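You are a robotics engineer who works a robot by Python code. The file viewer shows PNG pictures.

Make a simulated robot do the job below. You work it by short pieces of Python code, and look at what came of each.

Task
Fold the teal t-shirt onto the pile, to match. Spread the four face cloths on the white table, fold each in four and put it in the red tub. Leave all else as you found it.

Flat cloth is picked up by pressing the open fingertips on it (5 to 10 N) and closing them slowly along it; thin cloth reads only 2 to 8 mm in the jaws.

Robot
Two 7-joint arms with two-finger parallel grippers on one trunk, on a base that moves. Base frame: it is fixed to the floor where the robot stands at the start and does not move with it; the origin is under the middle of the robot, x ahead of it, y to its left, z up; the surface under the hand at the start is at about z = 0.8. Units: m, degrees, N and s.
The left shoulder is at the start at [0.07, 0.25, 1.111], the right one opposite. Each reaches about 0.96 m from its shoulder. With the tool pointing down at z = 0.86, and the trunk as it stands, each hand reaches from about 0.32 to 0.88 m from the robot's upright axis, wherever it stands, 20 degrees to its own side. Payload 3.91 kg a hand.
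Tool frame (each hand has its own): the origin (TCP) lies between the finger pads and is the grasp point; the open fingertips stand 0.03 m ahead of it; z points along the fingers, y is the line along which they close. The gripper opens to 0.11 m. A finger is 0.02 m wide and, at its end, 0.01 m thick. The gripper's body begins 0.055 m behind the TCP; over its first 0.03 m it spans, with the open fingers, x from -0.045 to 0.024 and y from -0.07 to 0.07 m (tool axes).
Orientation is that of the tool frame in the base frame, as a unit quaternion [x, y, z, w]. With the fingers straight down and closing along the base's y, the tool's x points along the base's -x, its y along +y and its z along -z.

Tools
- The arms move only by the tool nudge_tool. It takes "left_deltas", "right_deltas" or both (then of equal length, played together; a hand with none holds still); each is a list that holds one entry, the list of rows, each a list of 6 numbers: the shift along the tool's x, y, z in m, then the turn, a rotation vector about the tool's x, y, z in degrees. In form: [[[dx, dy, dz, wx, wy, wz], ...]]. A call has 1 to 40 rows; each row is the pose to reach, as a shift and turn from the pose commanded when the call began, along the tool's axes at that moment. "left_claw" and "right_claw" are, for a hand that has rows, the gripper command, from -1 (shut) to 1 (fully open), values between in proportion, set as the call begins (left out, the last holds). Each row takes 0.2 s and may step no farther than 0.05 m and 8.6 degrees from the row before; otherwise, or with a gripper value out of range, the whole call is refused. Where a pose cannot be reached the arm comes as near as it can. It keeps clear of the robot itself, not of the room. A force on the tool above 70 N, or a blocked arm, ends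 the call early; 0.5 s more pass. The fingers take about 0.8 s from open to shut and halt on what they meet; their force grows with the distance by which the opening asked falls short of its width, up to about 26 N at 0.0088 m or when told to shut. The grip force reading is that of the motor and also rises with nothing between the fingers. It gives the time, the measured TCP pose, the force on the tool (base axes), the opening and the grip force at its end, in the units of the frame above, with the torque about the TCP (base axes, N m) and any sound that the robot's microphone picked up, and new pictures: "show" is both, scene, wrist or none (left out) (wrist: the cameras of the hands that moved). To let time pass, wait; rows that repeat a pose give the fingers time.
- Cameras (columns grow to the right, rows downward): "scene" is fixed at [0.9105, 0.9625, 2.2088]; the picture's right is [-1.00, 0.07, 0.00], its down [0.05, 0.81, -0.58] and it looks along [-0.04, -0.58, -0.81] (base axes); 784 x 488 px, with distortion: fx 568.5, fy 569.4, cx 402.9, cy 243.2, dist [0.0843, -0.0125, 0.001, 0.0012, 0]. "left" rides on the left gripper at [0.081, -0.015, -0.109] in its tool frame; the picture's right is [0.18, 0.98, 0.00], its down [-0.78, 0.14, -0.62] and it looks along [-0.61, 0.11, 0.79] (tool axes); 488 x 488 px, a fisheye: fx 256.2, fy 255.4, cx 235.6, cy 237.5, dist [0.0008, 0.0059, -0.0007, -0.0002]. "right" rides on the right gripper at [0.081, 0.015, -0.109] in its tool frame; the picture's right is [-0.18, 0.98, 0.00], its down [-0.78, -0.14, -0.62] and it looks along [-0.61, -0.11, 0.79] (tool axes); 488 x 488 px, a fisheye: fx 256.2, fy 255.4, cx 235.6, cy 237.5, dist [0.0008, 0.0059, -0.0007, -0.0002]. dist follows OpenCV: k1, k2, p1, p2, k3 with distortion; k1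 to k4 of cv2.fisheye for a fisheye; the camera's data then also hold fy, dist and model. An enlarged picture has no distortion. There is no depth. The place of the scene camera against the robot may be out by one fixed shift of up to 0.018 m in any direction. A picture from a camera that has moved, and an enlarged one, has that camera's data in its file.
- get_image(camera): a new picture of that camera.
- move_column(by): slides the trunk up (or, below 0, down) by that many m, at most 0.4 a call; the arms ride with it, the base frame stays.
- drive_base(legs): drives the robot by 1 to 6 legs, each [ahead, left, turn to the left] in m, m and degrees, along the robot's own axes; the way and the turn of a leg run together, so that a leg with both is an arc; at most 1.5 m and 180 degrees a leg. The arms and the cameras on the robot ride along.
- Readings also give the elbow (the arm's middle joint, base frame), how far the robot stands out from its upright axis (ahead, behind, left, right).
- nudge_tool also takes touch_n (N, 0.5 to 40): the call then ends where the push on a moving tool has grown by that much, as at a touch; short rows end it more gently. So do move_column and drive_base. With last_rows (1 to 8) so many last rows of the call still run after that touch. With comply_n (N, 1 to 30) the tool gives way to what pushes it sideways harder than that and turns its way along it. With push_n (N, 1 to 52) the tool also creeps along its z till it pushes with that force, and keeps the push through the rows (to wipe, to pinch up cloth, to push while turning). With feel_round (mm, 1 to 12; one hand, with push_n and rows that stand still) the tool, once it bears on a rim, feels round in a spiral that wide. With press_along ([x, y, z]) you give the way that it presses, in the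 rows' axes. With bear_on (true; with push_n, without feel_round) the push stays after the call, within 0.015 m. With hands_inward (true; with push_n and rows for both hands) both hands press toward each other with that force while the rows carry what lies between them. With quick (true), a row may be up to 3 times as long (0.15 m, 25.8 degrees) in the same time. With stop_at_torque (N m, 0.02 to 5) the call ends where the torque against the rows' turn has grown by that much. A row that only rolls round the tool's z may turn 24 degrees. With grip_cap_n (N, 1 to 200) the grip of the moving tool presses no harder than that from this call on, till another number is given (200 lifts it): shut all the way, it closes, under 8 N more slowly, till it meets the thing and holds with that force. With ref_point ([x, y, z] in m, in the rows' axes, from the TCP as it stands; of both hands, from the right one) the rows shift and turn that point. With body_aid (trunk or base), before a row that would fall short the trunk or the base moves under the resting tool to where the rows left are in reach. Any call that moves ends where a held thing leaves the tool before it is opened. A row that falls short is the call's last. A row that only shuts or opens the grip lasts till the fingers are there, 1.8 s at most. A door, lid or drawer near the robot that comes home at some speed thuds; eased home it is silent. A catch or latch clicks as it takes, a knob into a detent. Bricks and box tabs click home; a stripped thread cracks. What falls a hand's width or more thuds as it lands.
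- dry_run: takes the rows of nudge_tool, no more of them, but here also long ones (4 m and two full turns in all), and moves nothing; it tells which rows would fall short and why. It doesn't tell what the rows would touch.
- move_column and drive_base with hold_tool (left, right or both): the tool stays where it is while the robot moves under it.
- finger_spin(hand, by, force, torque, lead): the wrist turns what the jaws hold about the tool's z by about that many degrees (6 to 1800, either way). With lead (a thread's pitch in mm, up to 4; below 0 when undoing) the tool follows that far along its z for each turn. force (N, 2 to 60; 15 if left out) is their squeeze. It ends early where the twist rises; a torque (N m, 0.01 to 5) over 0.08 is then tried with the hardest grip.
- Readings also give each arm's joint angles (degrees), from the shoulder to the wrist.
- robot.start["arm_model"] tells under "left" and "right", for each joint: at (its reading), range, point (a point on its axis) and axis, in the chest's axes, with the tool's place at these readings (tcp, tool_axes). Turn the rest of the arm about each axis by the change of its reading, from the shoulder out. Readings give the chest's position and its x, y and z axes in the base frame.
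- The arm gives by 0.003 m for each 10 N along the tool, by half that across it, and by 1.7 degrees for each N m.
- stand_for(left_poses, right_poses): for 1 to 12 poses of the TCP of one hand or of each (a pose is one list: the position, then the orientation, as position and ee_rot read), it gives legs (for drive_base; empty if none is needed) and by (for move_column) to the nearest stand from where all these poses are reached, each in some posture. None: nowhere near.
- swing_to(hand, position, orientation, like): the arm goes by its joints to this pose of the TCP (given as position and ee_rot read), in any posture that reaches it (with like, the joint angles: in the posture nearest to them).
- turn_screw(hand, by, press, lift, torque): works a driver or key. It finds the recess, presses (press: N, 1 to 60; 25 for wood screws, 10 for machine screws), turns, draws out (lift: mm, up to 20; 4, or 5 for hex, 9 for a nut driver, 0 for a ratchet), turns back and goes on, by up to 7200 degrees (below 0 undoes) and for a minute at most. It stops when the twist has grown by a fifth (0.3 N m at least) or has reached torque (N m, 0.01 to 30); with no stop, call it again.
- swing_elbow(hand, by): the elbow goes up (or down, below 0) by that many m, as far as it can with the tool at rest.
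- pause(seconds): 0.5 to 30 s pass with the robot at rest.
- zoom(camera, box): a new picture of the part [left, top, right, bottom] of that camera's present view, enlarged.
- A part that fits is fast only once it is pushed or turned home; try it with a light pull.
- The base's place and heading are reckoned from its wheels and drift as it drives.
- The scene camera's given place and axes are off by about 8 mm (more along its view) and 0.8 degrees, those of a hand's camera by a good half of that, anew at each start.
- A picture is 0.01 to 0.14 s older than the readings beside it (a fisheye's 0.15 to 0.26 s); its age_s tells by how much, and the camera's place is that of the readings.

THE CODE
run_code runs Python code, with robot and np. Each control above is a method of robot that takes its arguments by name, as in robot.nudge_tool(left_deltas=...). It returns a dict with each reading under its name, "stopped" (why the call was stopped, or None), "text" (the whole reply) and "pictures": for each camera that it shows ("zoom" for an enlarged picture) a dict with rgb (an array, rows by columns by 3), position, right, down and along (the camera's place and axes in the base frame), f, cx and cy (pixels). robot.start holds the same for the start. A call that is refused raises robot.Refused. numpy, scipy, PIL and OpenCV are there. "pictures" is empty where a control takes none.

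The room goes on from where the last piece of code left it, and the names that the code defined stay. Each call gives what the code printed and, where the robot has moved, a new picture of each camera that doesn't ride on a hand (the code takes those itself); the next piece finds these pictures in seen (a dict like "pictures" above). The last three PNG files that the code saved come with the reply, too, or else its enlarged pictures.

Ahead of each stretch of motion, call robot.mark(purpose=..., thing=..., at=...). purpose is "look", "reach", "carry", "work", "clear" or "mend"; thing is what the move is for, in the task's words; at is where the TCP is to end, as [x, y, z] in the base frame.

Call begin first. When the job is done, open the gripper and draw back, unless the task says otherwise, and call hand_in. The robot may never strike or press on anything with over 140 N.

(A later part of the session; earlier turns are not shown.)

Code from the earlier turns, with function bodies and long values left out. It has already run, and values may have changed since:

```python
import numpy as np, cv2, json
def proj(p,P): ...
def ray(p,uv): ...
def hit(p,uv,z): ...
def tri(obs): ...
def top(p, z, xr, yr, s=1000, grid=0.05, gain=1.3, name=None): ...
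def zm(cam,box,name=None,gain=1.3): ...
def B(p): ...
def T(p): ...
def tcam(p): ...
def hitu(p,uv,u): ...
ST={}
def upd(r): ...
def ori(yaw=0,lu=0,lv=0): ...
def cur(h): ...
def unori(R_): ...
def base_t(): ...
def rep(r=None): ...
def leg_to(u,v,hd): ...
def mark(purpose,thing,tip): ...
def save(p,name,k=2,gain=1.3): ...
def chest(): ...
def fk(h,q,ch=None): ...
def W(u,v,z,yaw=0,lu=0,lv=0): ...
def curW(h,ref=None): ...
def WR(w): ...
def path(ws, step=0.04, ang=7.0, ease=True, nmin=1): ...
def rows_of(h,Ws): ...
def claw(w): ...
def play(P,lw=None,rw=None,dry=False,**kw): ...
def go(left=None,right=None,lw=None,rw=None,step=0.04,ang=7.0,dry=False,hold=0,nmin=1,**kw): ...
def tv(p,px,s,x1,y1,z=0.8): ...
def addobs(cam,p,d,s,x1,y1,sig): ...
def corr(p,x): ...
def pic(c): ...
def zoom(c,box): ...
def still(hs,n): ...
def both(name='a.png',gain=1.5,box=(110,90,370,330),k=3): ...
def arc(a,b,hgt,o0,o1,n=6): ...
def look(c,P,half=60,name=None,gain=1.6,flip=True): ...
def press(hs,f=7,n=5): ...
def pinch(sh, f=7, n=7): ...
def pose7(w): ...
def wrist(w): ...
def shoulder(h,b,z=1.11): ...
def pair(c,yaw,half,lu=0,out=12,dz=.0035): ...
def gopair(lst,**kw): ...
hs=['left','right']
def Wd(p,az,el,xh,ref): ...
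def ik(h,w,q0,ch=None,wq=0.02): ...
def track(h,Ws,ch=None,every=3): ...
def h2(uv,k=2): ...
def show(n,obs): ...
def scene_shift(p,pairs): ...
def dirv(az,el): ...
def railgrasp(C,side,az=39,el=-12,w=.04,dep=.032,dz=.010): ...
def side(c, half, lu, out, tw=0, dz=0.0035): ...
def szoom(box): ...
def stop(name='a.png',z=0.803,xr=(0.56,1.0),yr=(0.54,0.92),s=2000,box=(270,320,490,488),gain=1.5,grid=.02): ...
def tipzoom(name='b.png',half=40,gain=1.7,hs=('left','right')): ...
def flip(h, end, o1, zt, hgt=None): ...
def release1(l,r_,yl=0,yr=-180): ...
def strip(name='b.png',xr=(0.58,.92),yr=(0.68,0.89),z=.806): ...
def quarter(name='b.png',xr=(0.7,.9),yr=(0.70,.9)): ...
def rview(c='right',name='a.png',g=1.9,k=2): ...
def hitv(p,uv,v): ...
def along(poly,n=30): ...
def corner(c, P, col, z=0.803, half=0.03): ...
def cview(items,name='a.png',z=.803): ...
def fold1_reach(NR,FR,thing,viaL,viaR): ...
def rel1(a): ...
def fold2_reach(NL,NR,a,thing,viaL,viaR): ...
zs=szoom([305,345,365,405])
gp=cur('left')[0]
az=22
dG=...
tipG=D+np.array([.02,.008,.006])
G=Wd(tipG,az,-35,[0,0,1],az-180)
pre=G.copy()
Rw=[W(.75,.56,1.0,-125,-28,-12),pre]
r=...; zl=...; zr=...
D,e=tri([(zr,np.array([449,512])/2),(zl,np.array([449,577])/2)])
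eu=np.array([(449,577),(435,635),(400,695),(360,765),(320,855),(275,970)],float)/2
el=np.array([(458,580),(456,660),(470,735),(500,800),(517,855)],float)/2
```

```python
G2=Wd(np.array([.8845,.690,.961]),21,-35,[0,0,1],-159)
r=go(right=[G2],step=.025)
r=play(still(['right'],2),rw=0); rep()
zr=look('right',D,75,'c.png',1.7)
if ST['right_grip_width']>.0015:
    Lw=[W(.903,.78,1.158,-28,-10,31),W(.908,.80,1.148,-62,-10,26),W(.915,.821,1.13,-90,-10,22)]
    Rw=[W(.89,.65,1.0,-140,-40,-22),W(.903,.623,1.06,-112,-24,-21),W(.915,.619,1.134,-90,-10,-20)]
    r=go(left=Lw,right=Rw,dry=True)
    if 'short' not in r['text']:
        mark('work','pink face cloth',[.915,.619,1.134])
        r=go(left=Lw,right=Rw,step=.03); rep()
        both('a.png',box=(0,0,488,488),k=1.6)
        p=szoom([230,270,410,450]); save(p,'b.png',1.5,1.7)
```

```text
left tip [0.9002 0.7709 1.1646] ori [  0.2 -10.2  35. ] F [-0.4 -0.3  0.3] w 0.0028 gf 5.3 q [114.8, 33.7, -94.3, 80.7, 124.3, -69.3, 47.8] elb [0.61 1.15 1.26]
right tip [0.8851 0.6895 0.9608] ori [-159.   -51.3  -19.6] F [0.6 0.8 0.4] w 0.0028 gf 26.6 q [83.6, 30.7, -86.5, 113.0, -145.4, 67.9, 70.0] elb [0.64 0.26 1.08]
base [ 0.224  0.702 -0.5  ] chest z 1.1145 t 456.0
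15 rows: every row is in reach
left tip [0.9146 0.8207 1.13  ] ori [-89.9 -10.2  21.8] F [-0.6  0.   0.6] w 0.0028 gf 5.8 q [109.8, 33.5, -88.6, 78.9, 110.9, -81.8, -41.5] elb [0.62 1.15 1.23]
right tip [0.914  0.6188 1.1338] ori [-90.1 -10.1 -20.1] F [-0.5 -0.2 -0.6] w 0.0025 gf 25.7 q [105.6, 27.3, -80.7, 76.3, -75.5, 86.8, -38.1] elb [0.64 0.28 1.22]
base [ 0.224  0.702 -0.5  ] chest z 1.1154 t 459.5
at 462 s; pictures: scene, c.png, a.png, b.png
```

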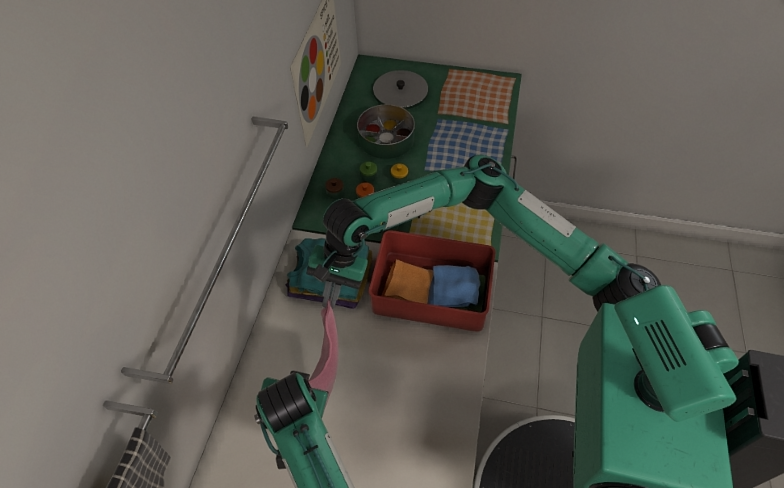

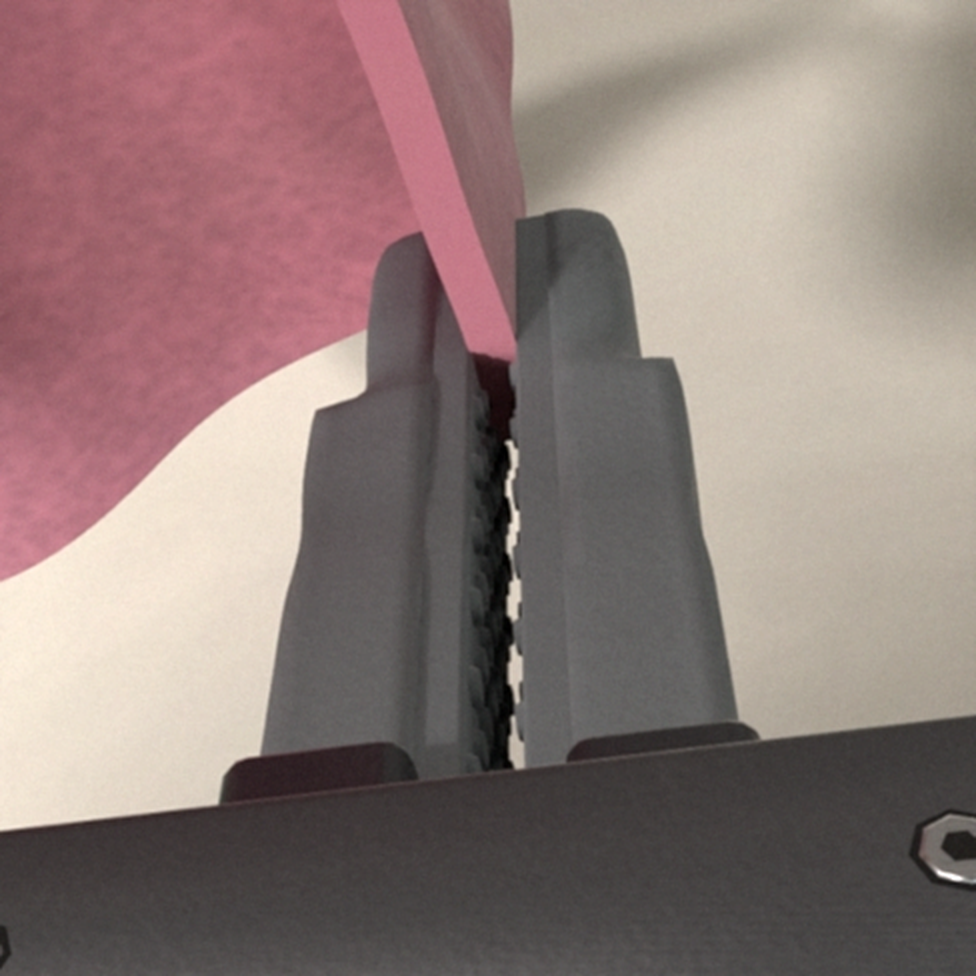

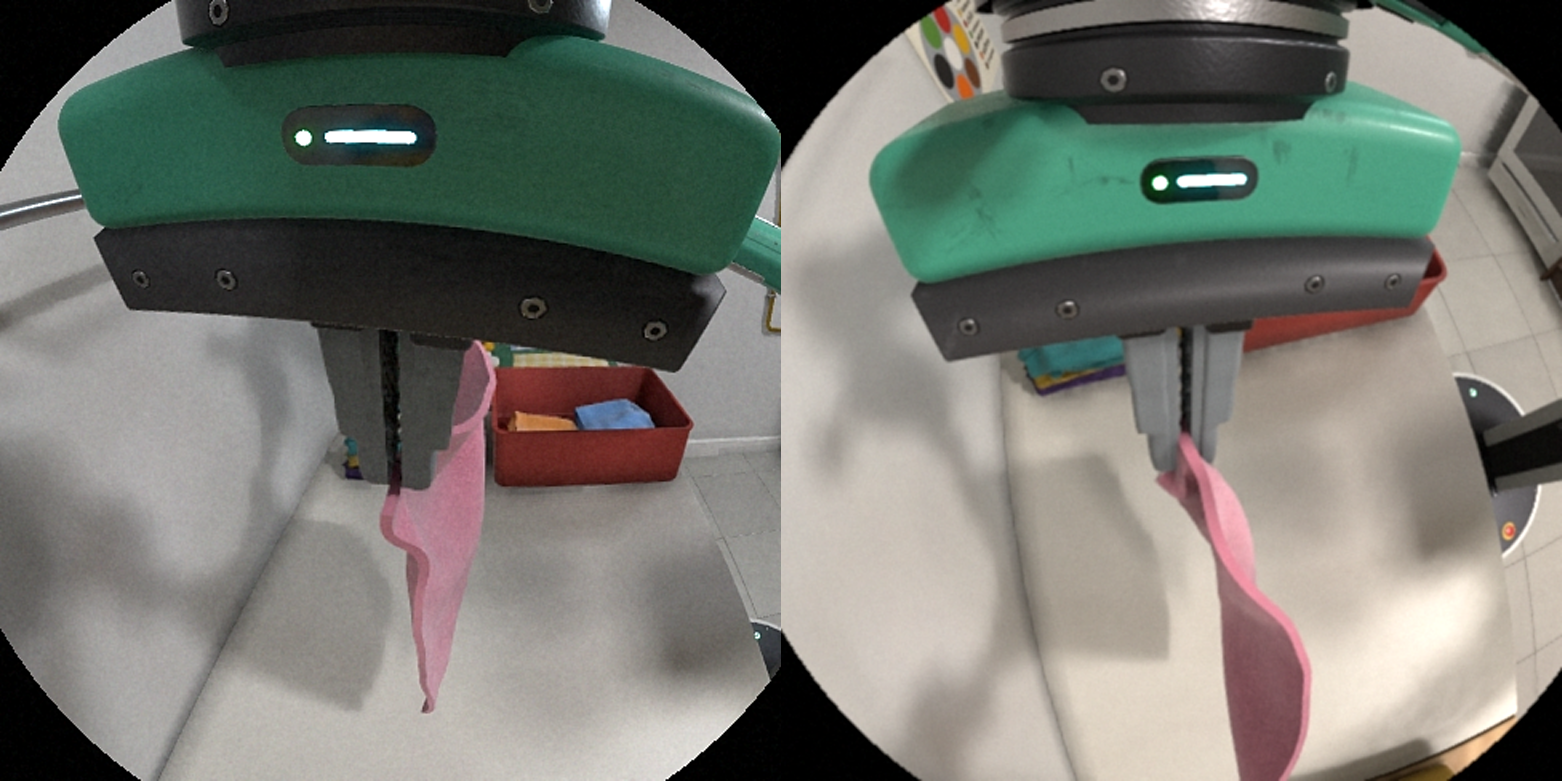

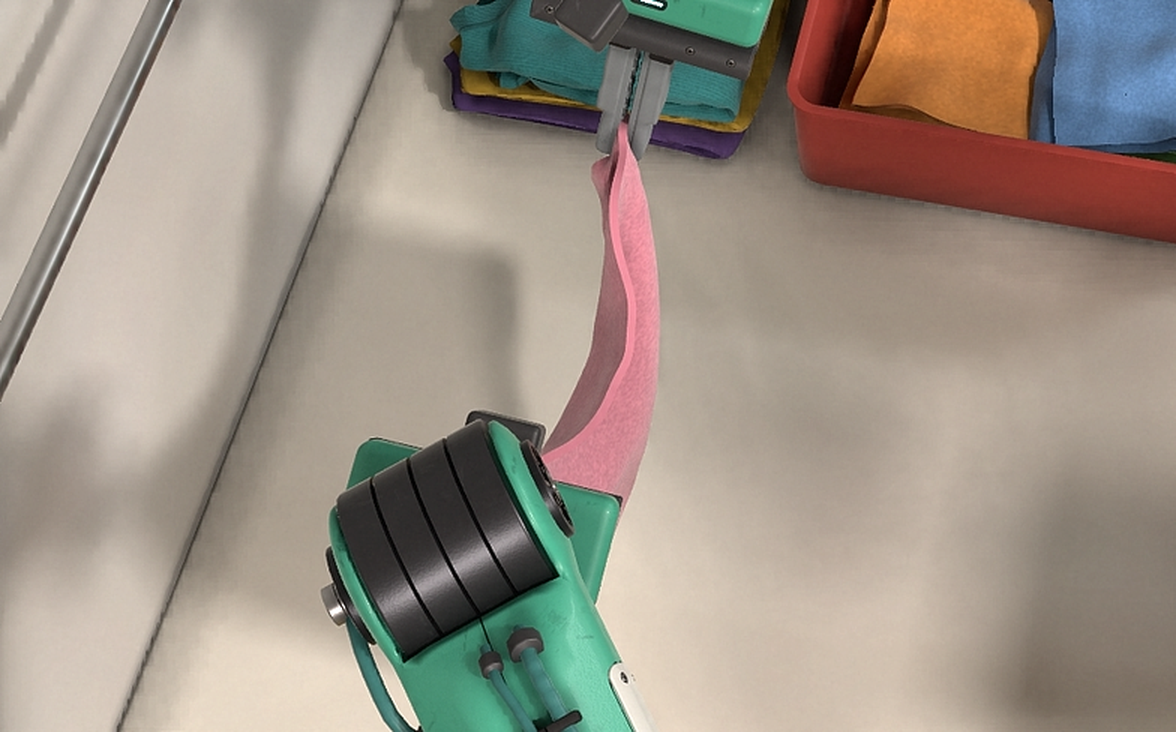

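```python
VC=.715; hf=.106
pts=[(.935,1.065),(.875,1.003),(.785,.914),(.712,.852),(.668,.827),(.652,.813)]
Lw=[W(u,VC+hf,z,-90,lu,lv) for (u,z),lu,lv in zip(pts,(-10,-13,-16,-17,-17,-17),(21,20,18,16,15,14))]
Rw=[W(u+du,VC-hf,z+.004,-90,lu,lv) for (u,z),du,lu,lv in zip(pts,(.002,.005,.009,.012,.012,.012),(-10,-14,-18,-20,-20,-20),(-20,-19,-17,-15,-13,-12))]
r=go(left=Lw,right=Rw,dry=True)
if 'short' not in r['text']:
    mark('work','pink face cloth',[.652,VC+hf,.813])
    r=go(left=Lw,right=Rw,step=.03); rep()
    both('a.png',box=(0,0,488,488),k=1.6)
    stop('b.png')
```

```text
13 rows: every row is in reach
left tip [0.6515 0.8214 0.8139] ori [-90.2 -16.7  14.2] F [-0.7  0.2  1.4] w 0.0028 gf 5.7 q [89.2, 48.1, -109.0, 137.4, 56.0, -64.5, 7.7] elb [0.58 1.23 1.11]
right tip [0.6643 0.6088 0.8169] ori [-90.  -20.  -12.2] F [-0.2  0.  -0.2] w 0.0025 gf 26.2 q [83.5, 41.9, -102.0, 135.1, -127.1, 72.2, 9.2] elb [0.59 0.2  1.08]
base [ 0.224  0.702 -0.5  ] chest z 1.1154 t 466.1
at 466 s; pictures: scene, a.png, b.png
```

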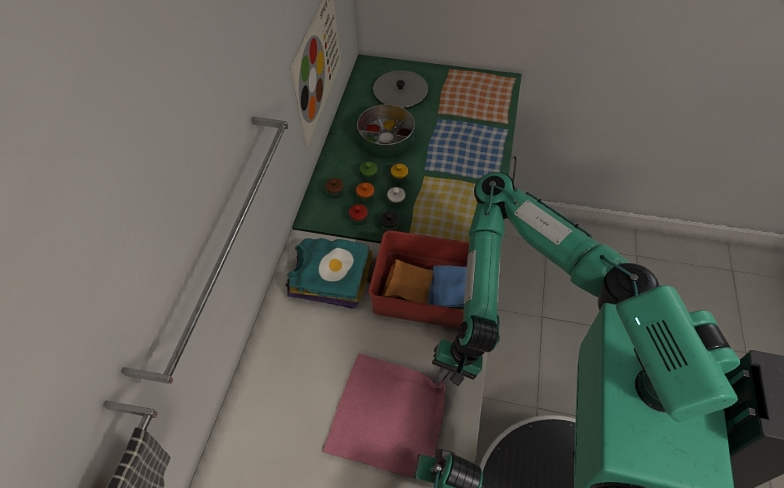

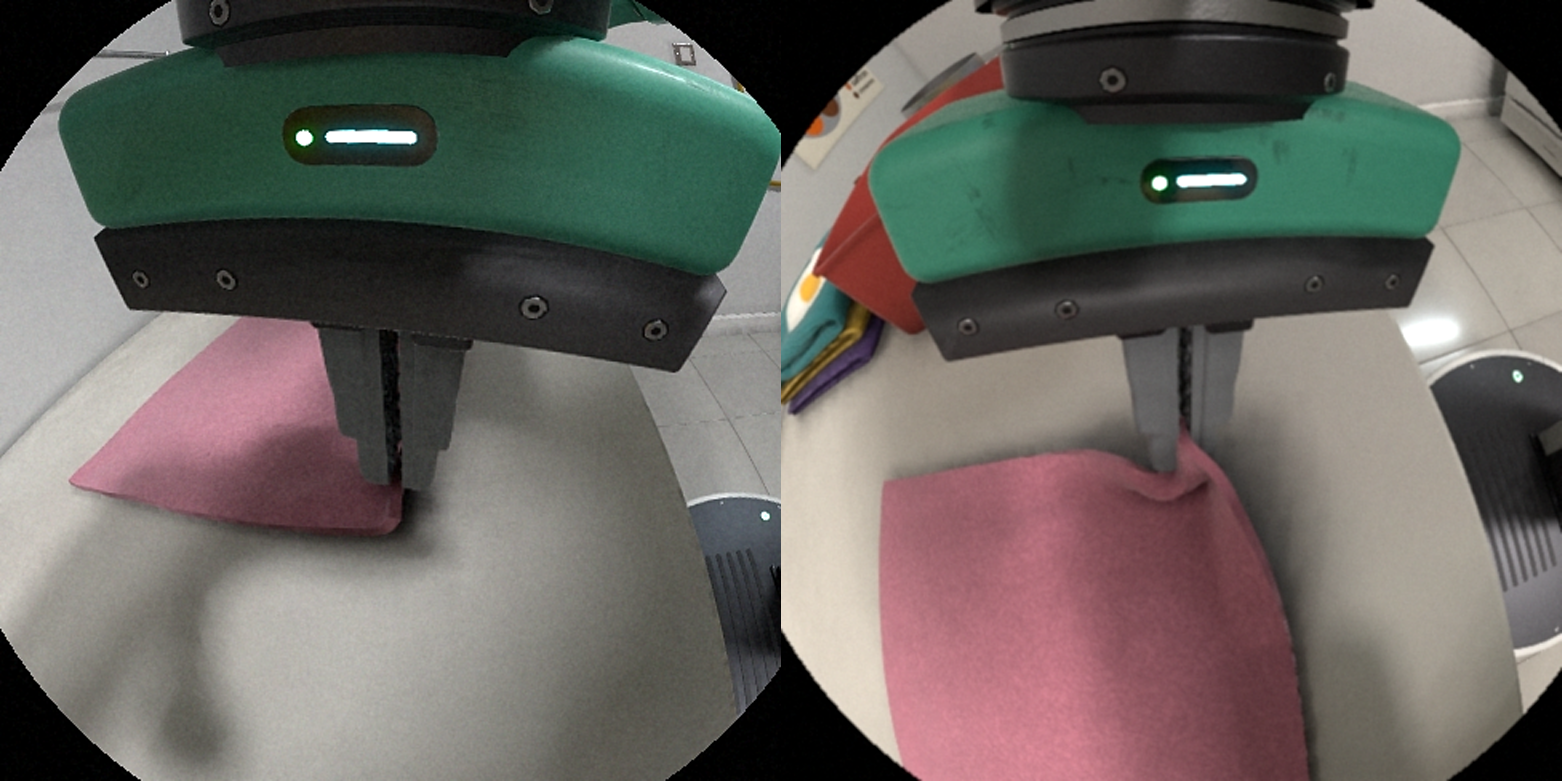

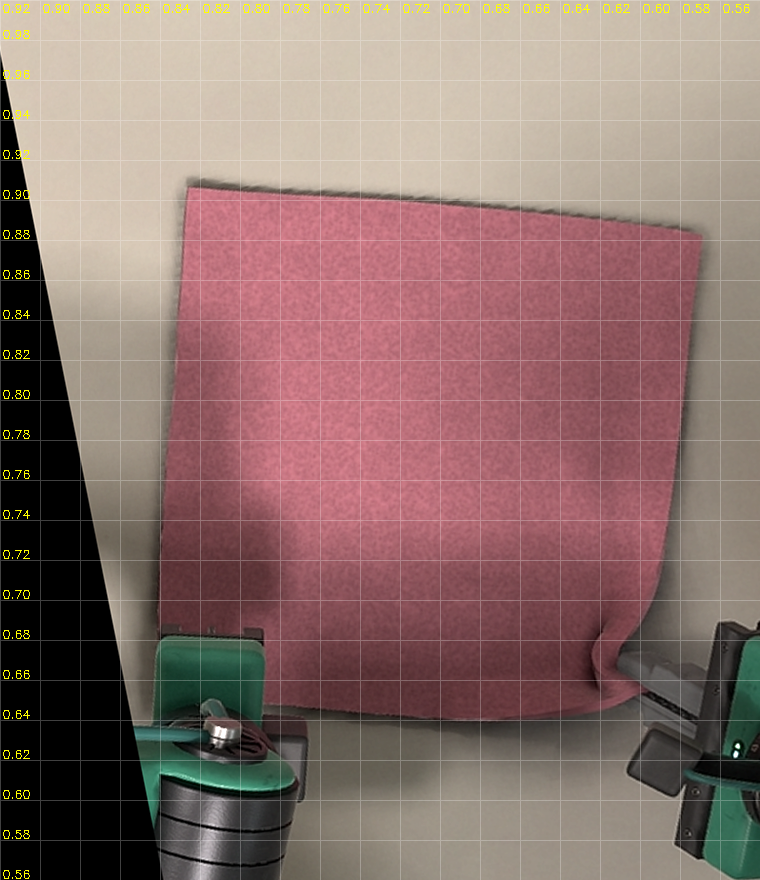

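```python
mark('clear','pink face cloth',[.645,.82,.885])
Lw=[W(.648,.822,.815,-90,-17,14),W(.640,.826,.823,-89,-16,14),W(.634,.828,.848,-82,-11,12),W(.645,.80,.89,-55,-3,6)]
Rw=[W(.659,.605,.819,-90,-20,-12),W(.647,.598,.825,-91,-19,-12),W(.638,.588,.849,-96,-14,-10),W(.69,.578,.89,-120,-6,-6)]
r=go(left=Lw,right=Rw,dry=True)
r=go(left=Lw,right=Rw,lw=.022,rw=.022,step=.014,ang=8); rep()
p=stop('b.png')
cview([('left',(.652,.845)),('left',(.63,.592)),('right',(.63,.592)),('right',(.883,.569))])
```

```text
8 rows: every row is in reach
left tip [0.6451 0.7996 0.8896] ori [-55.   -3.3   6. ] F [-0.4  0.2  0.2] w 0.0218 gf 0.1 q [97.8, 39.7, -99.3, 130.4, 88.1, -76.9, 36.3] elb [0.61 1.19 1.16]
right tip [0.6897 0.5777 0.8894] ori [-120.    -6.1   -5.8] F [-0.6 -0.1 -0.4] w 0.0216 gf 0.0 q [91.7, 42.8, -93.0, 125.6, -95.5, 81.2, 22.8] elb [0.59 0.19 1.12]
base [ 0.224  0.702 -0.5  ] chest z 1.1146 t 468.7
at 469 s; pictures: scene, b.png, a.png
```

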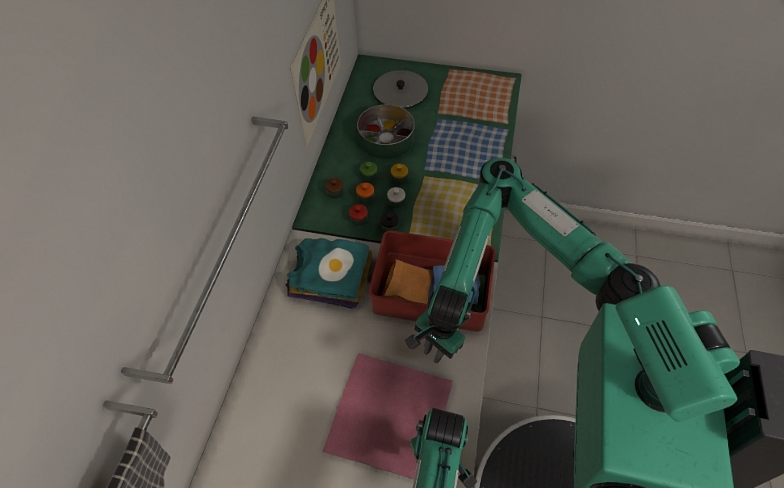

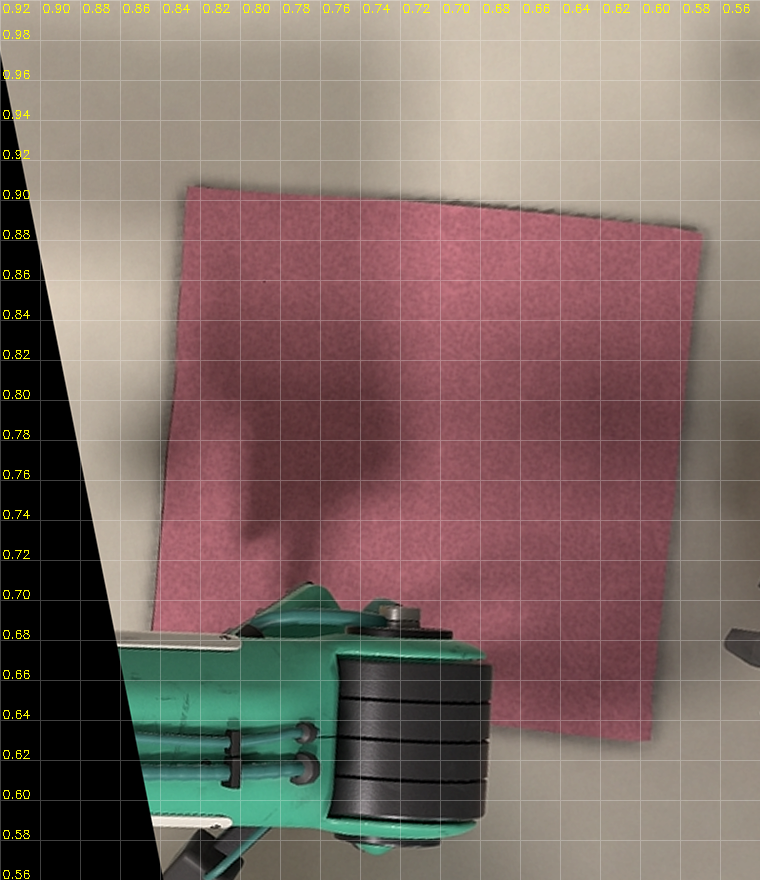

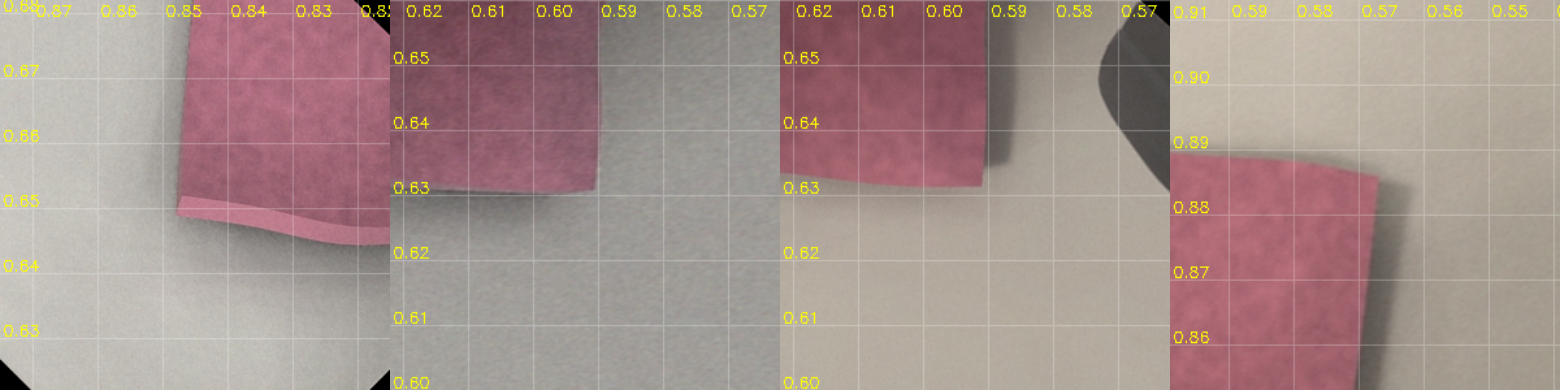

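```python
res=fold1_reach((.631,.591),(.8855,.5685),'pink face cloth',[W(.645,.68,.89,-18,0,1)],[W(.82,.577,.89,-163,-2,-4)])
if res:
    t,n,a=res
    tipzoom('a.png')
    r=press(hs,f=6,n=4); rep()
    r=pinch({h:.008*n for h in hs},f=6,n=5); rep()
    tipzoom('b.png')
```

```text
12 rows: every row is in reach
left tip [0.6454 0.6013 0.8004] ori [-5.2  0.3 -3.2] F [ 0.8 -0.1  4. ] w 0.03 gf 0.0 q [91.0, 2.1, -105.0, 102.8, 88.2, -78.3, 95.9] elb [0.69 0.94 1.12]
right tip [0.8725 0.5821 0.8034] ori [174.8   0.   -3.2] F [-0.8  0.5  4.5] w 0.0305 gf 0.4 q [84.3, 28.1, -94.8, 84.0, -92.6, 79.4, 60.7] elb [0.65 0.28 1.08]
base [ 0.224  0.702 -0.5  ] chest z 1.1157 t 473.1
left tip [0.6458 0.6088 0.8013] ori [-5.1 -0.  -2.8] F [-0.6 -0.8  6.9] w 0.007 gf 9.6 q [91.1, 3.5, -105.0, 104.1, 87.7, -78.0, 96.1] elb [0.69 0.95 1.12]
right tip [0.8732 0.5901 0.804 ] ori [ 1.752e+02 -1.000e-01 -3.300e+00] F [-0.5  0.5  5.7] w 0.0084 gf 7.3 q [84.2, 27.2, -94.6, 83.5, -92.6, 79.3, 60.8] elb [0.65 0.28 1.08]
base [ 0.224  0.702 -0.5  ] chest z 1.1156 t 475.9
at 476 s; pictures: scene, a.png, b.png
```

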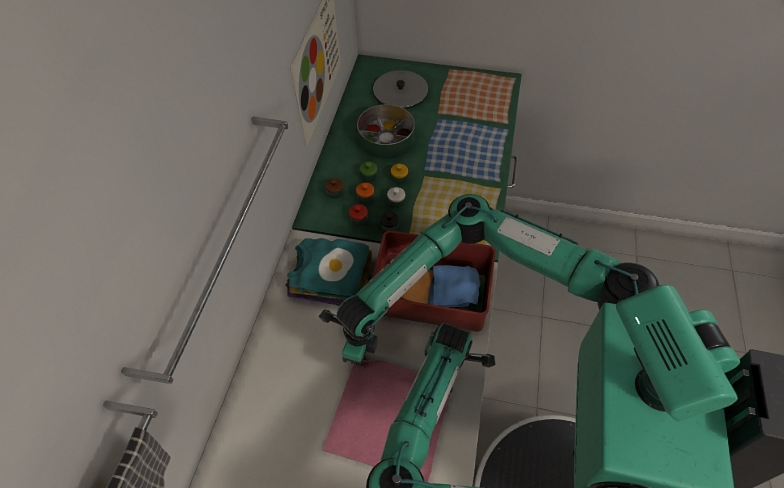

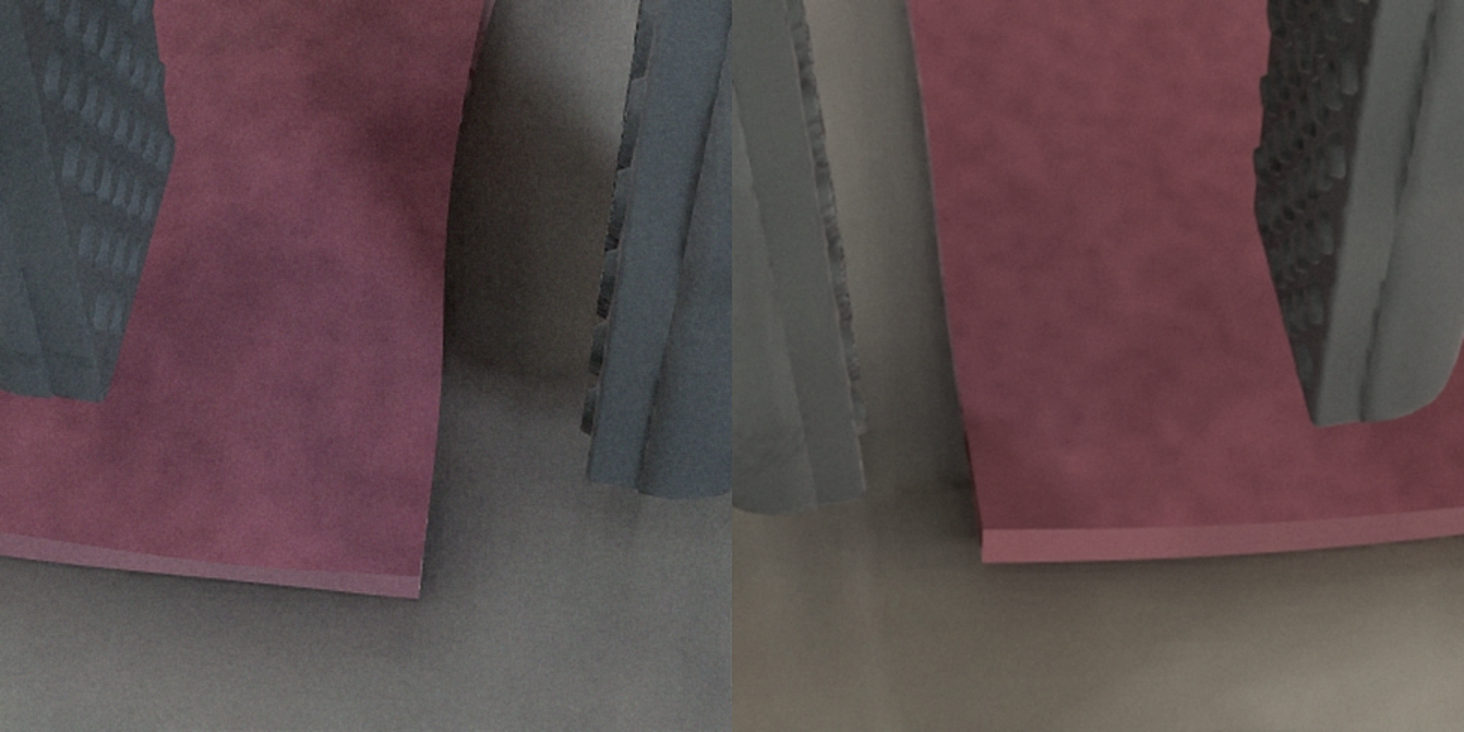

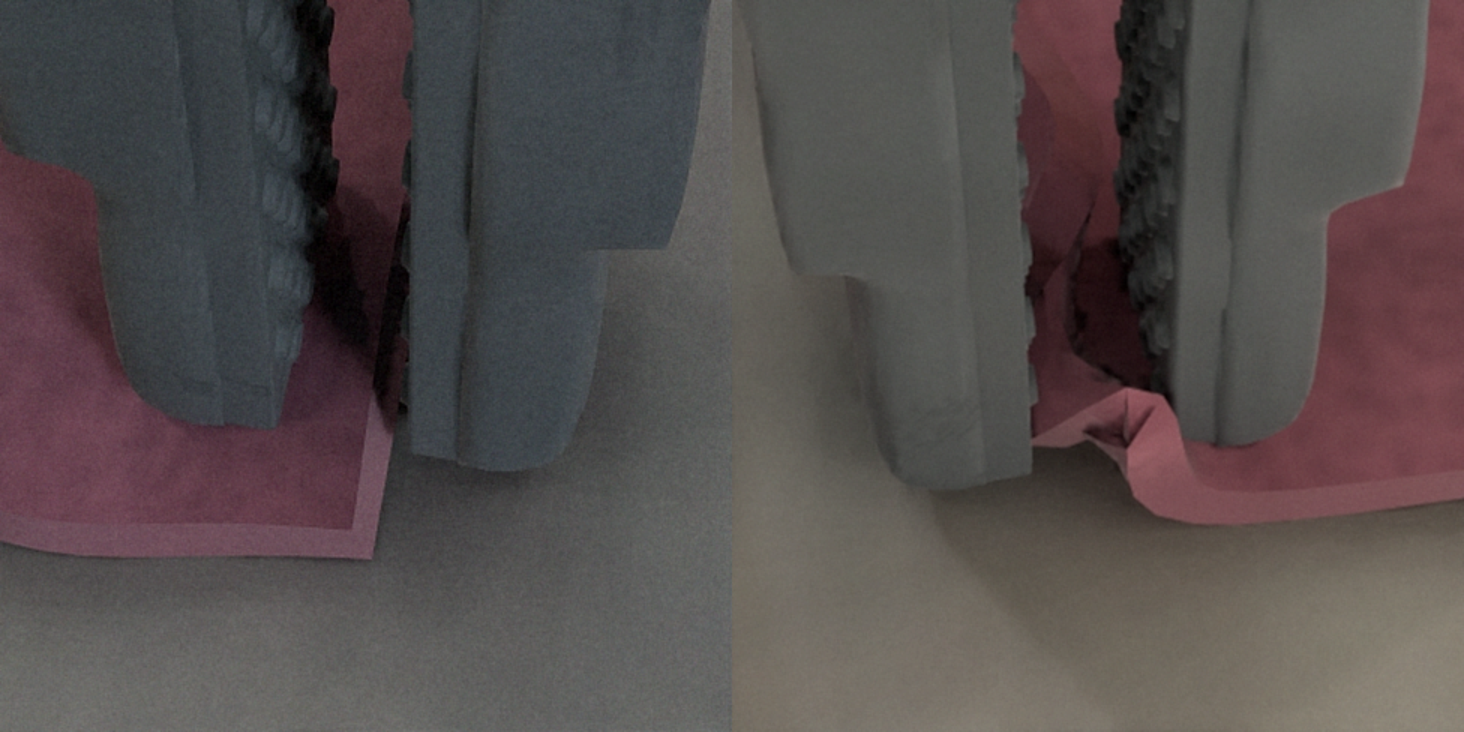

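```python
mark('mend','pink face cloth',[.646,.62,.803])
l=curW('left',0)
r=go(left=[l+[0,.001,.005,0,0,1],l+[0,.008,.008,0,0,2.8]],lw=.036,nmin=3); rep()
z=look('left',cur('left')[0],55); top(z,.803,(.61,.70),(.57,.67),s=8000,grid=.01,gain=1.8,name='a.png')
stop('b.png')
```

```text
left tip [0.6464 0.6178 0.8071] ori [-5.2  0.  -0.3] F [-0.3  0.2  0.1] w 0.0361 gf 0.0 q [91.1, 6.3, -104.2, 106.6, 86.9, -76.4, 95.9] elb [0.69 0.97 1.12]
right tip [0.8732 0.5903 0.804 ] ori [ 1.752e+02  1.000e-01 -3.400e+00] F [-0.7  0.2  5.9] w 0.0084 gf 7.0 q [84.3, 27.2, -94.6, 83.5, -92.6, 79.4, 60.8] elb [0.65 0.28 1.08]
base [ 0.224  0.702 -0.5  ] chest z 1.1155 t 476.8
at 477 s; pictures: scene, a.png, b.png
```

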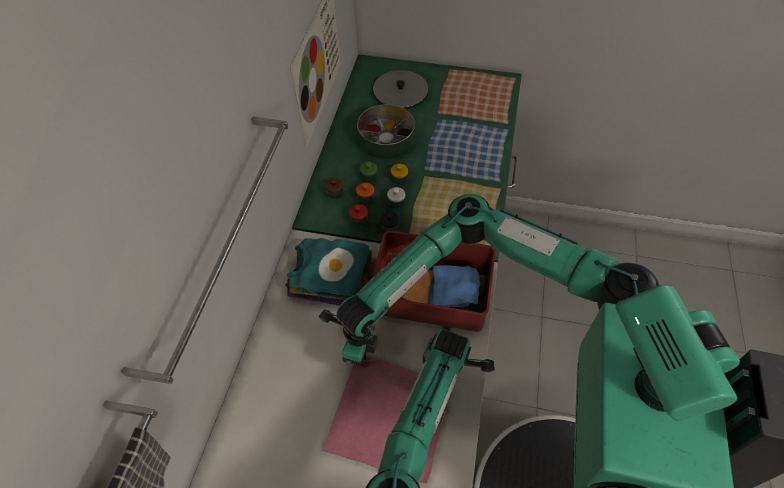

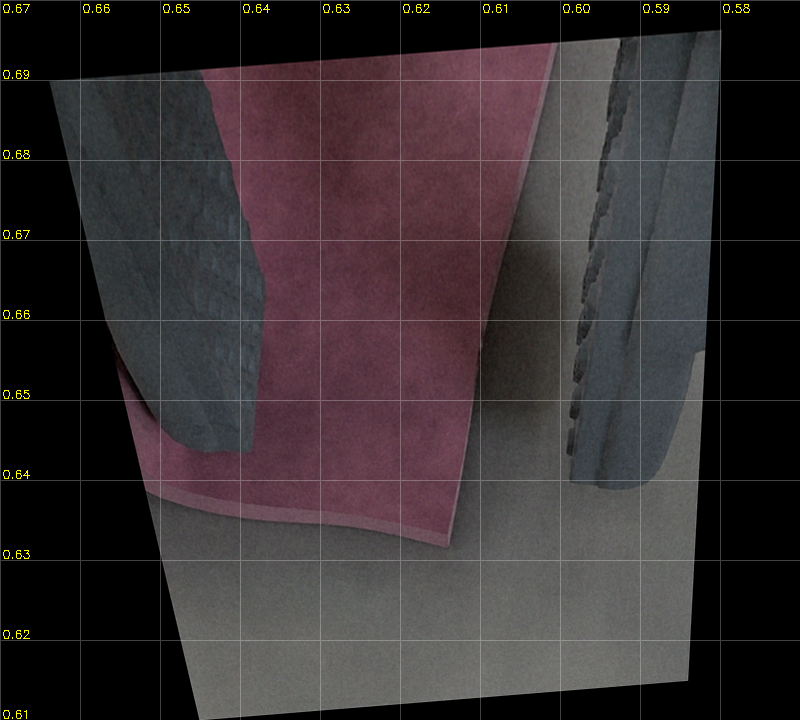

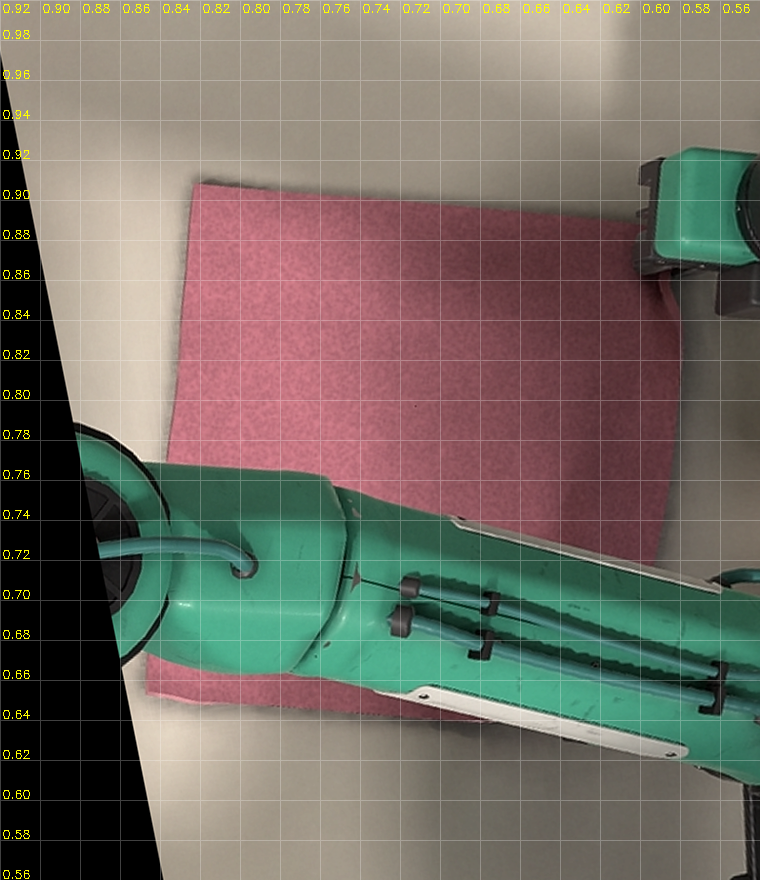

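```python
r=go(left=[W(.6485,.6245,.8065,a,0,0),W(.649,.626,.804,a,0,-.5)],step=.006)
r=press(['left'],f=7,n=4); rep()
tipzoom('a.png',hs=('left',))
r=pinch({'left':[0,0.0]},f=7,n=6); rep()
tipzoom('b.png')
```

```text
left tip [0.6489 0.6256 0.8009] ori [-5.2  0.  -0.3] F [ 0.6 -0.6  6.7] w 0.0361 gf 0.0 q [90.6, 7.3, -104.8, 107.1, 86.1, -76.2, 95.5] elb [0.69 0.98 1.12]
right tip [0.8733 0.5902 0.804 ] ori [ 1.752e+02 -1.000e-01 -3.300e+00] F [-0.6  0.5  6. ] w 0.0084 gf 6.4 q [84.2, 27.2, -94.6, 83.5, -92.6, 79.3, 60.8] elb [0.65 0.28 1.08]
base [ 0.224  0.702 -0.5  ] chest z 1.1157 t 478.9
left tip [0.649  0.6256 0.8014] ori [-4.9 -0.2 -0.6] F [0.8 0.5 6.8] w 0.0056 gf 6.5 q [90.6, 7.2, -104.7, 107.0, 86.0, -76.4, 95.9] elb [0.69 0.98 1.12]
right tip [0.8732 0.5903 0.804 ] ori [ 1.752e+02  1.000e-01 -3.400e+00] F [-0.6  0.3  5.8] w 0.0081 gf 6.8 q [84.3, 27.2, -94.6, 83.5, -92.6, 79.3, 60.8] elb [0.65 0.28 1.08]
base [ 0.224  0.702 -0.5  ] chest z 1.1156 t 483.2
at 483 s; pictures: scene, a.png, b.png
```

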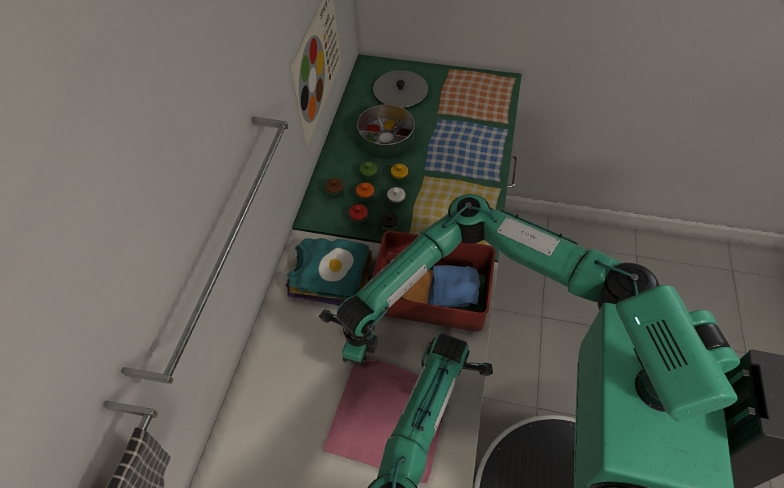

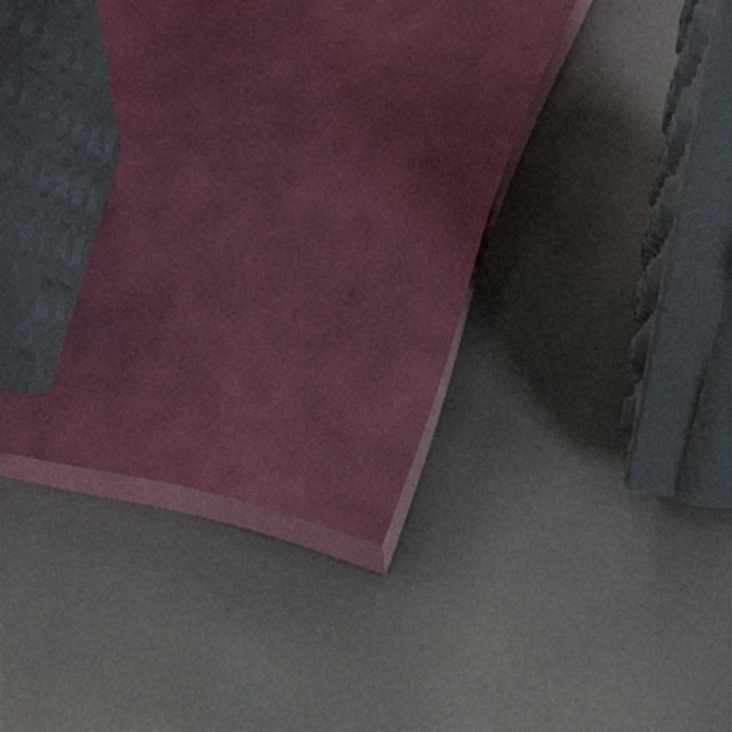

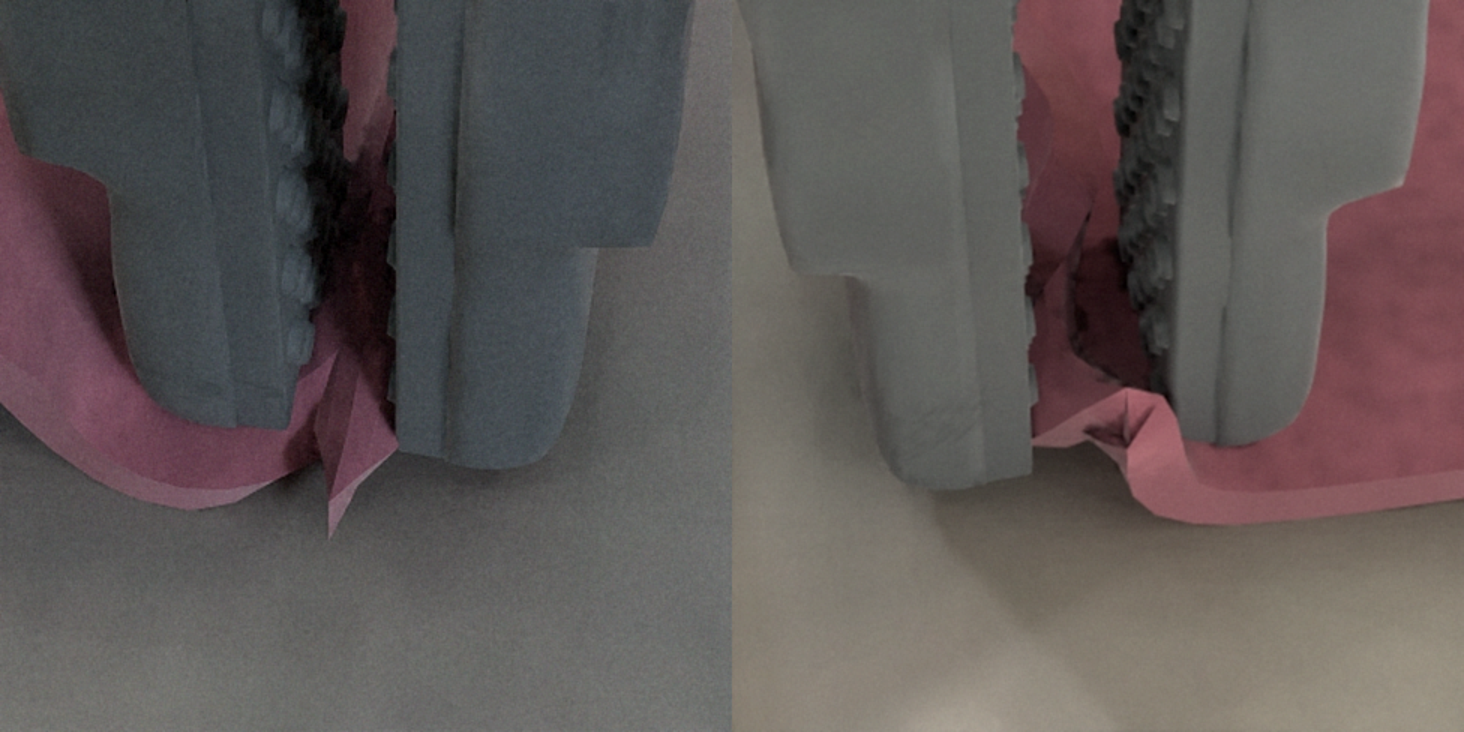

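```python
Lw=flip('left',(.668,.816),[a,0,23],.815); Rw=flip('right',(.892,.795),[a-180,-5,22],.819)
Lw[0][1]-=.008; Lw[1][1]-=.005
r=go(left=Lw,right=Rw,dry=True)
mark('work','pink face cloth',[.668,.816,.815]); r=go(left=Lw[:1],right=Rw[:1],lw=0,rw=0,step=.018,grip_cap_n=200); rep()
tipzoom('b.png',half=60)
```

```text
9 rows: every row is in reach
left tip [0.6519 0.6423 0.8569] ori [-4.9  0.1  3. ] F [ 0.1  0.4 -0.1] w 0.0053 gf 6.4 q [94.0, 12.7, -99.6, 111.9, 89.7, -77.5, 94.5] elb [0.69 1.02 1.14]
right tip [0.8755 0.6171 0.8645] ori [175.2  -0.7   0.6] F [-0.9 -0.  -0.7] w 0.0034 gf 26.2 q [89.6, 22.8, -93.6, 82.8, -91.1, 86.3, 64.4] elb [0.66 0.31 1.11]
base [ 0.224  0.702 -0.5  ] chest z 1.1154 t 485.3
at 485 s; pictures: scene, b.png
```

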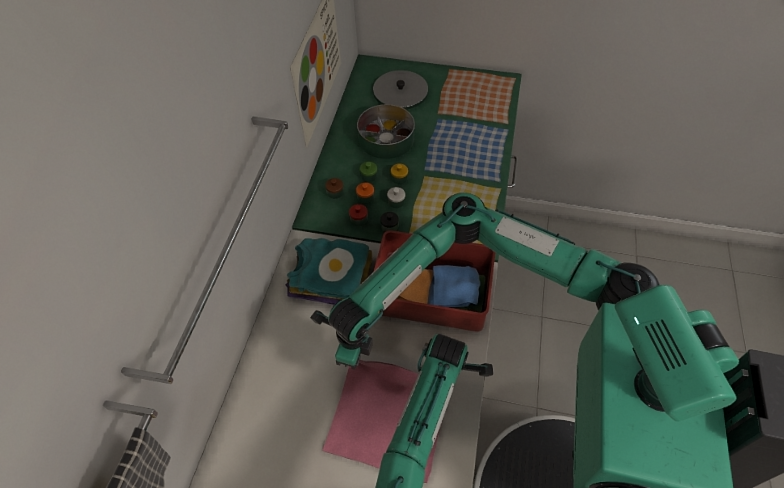

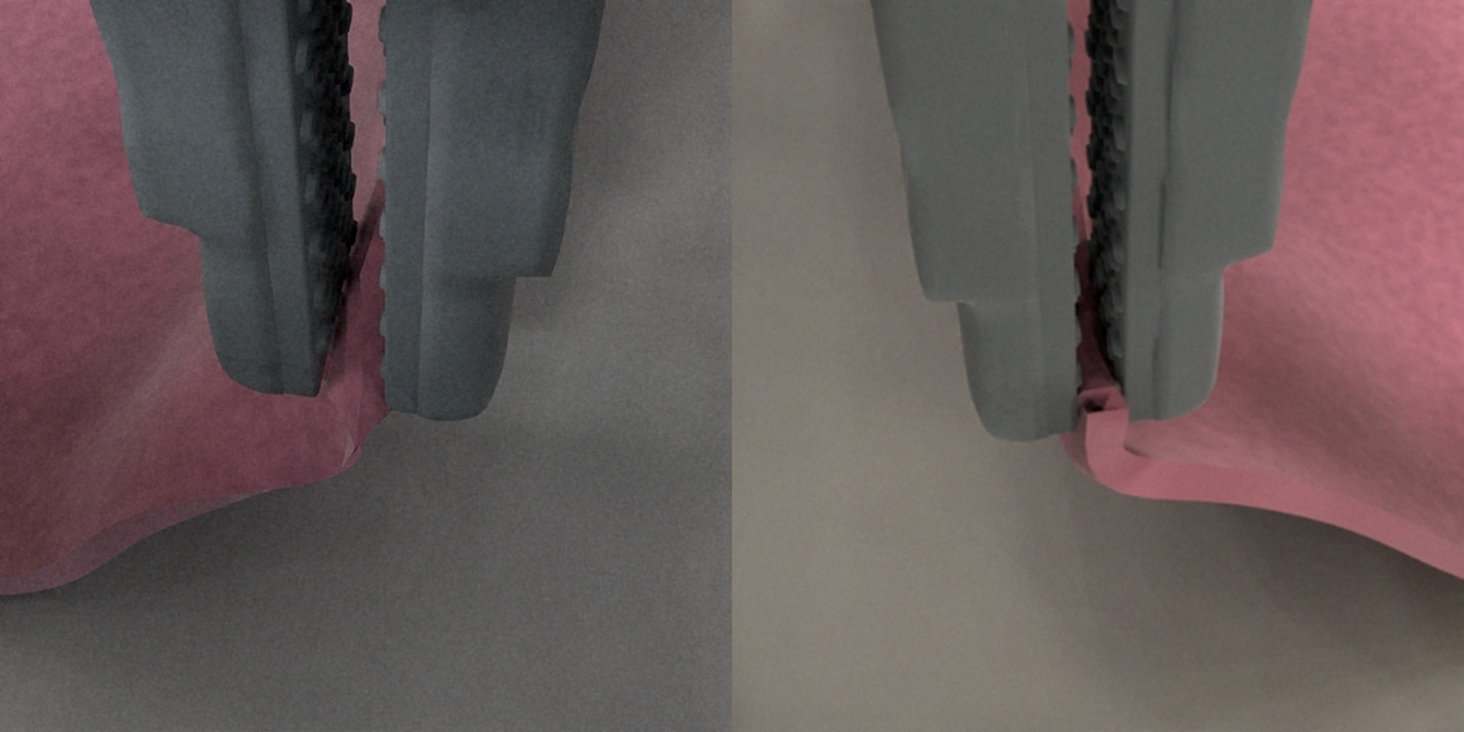

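```python
r=go(left=Lw[1:],right=Rw[1:],step=.028); rep()
strip('b.png',xr=(.60,.95),yr=(.67,.88)); tipzoom('a.png',half=90)
```

```text
left tip [0.6679 0.8175 0.8141] ori [-5.1 -0.  23.3] F [0.  0.  2.3] w 0.0053 gf 5.7 q [81.7, 51.7, -98.5, 125.5, 83.2, -58.4, 68.4] elb [0.56 1.25 1.08]
right tip [0.893  0.7951 0.8184] ori [174.6  -4.8  22.1] F [-0.9  0.4  0.1] w 0.0034 gf 25.8 q [86.9, -15.4, -104.4, 44.8, -97.8, 94.9, 65.7] elb [0.67 0.57 1.1 ]
base [ 0.224  0.702 -0.5  ] chest z 1.1226 t 488.3
at 488 s; pictures: scene, b.png, a.png
```

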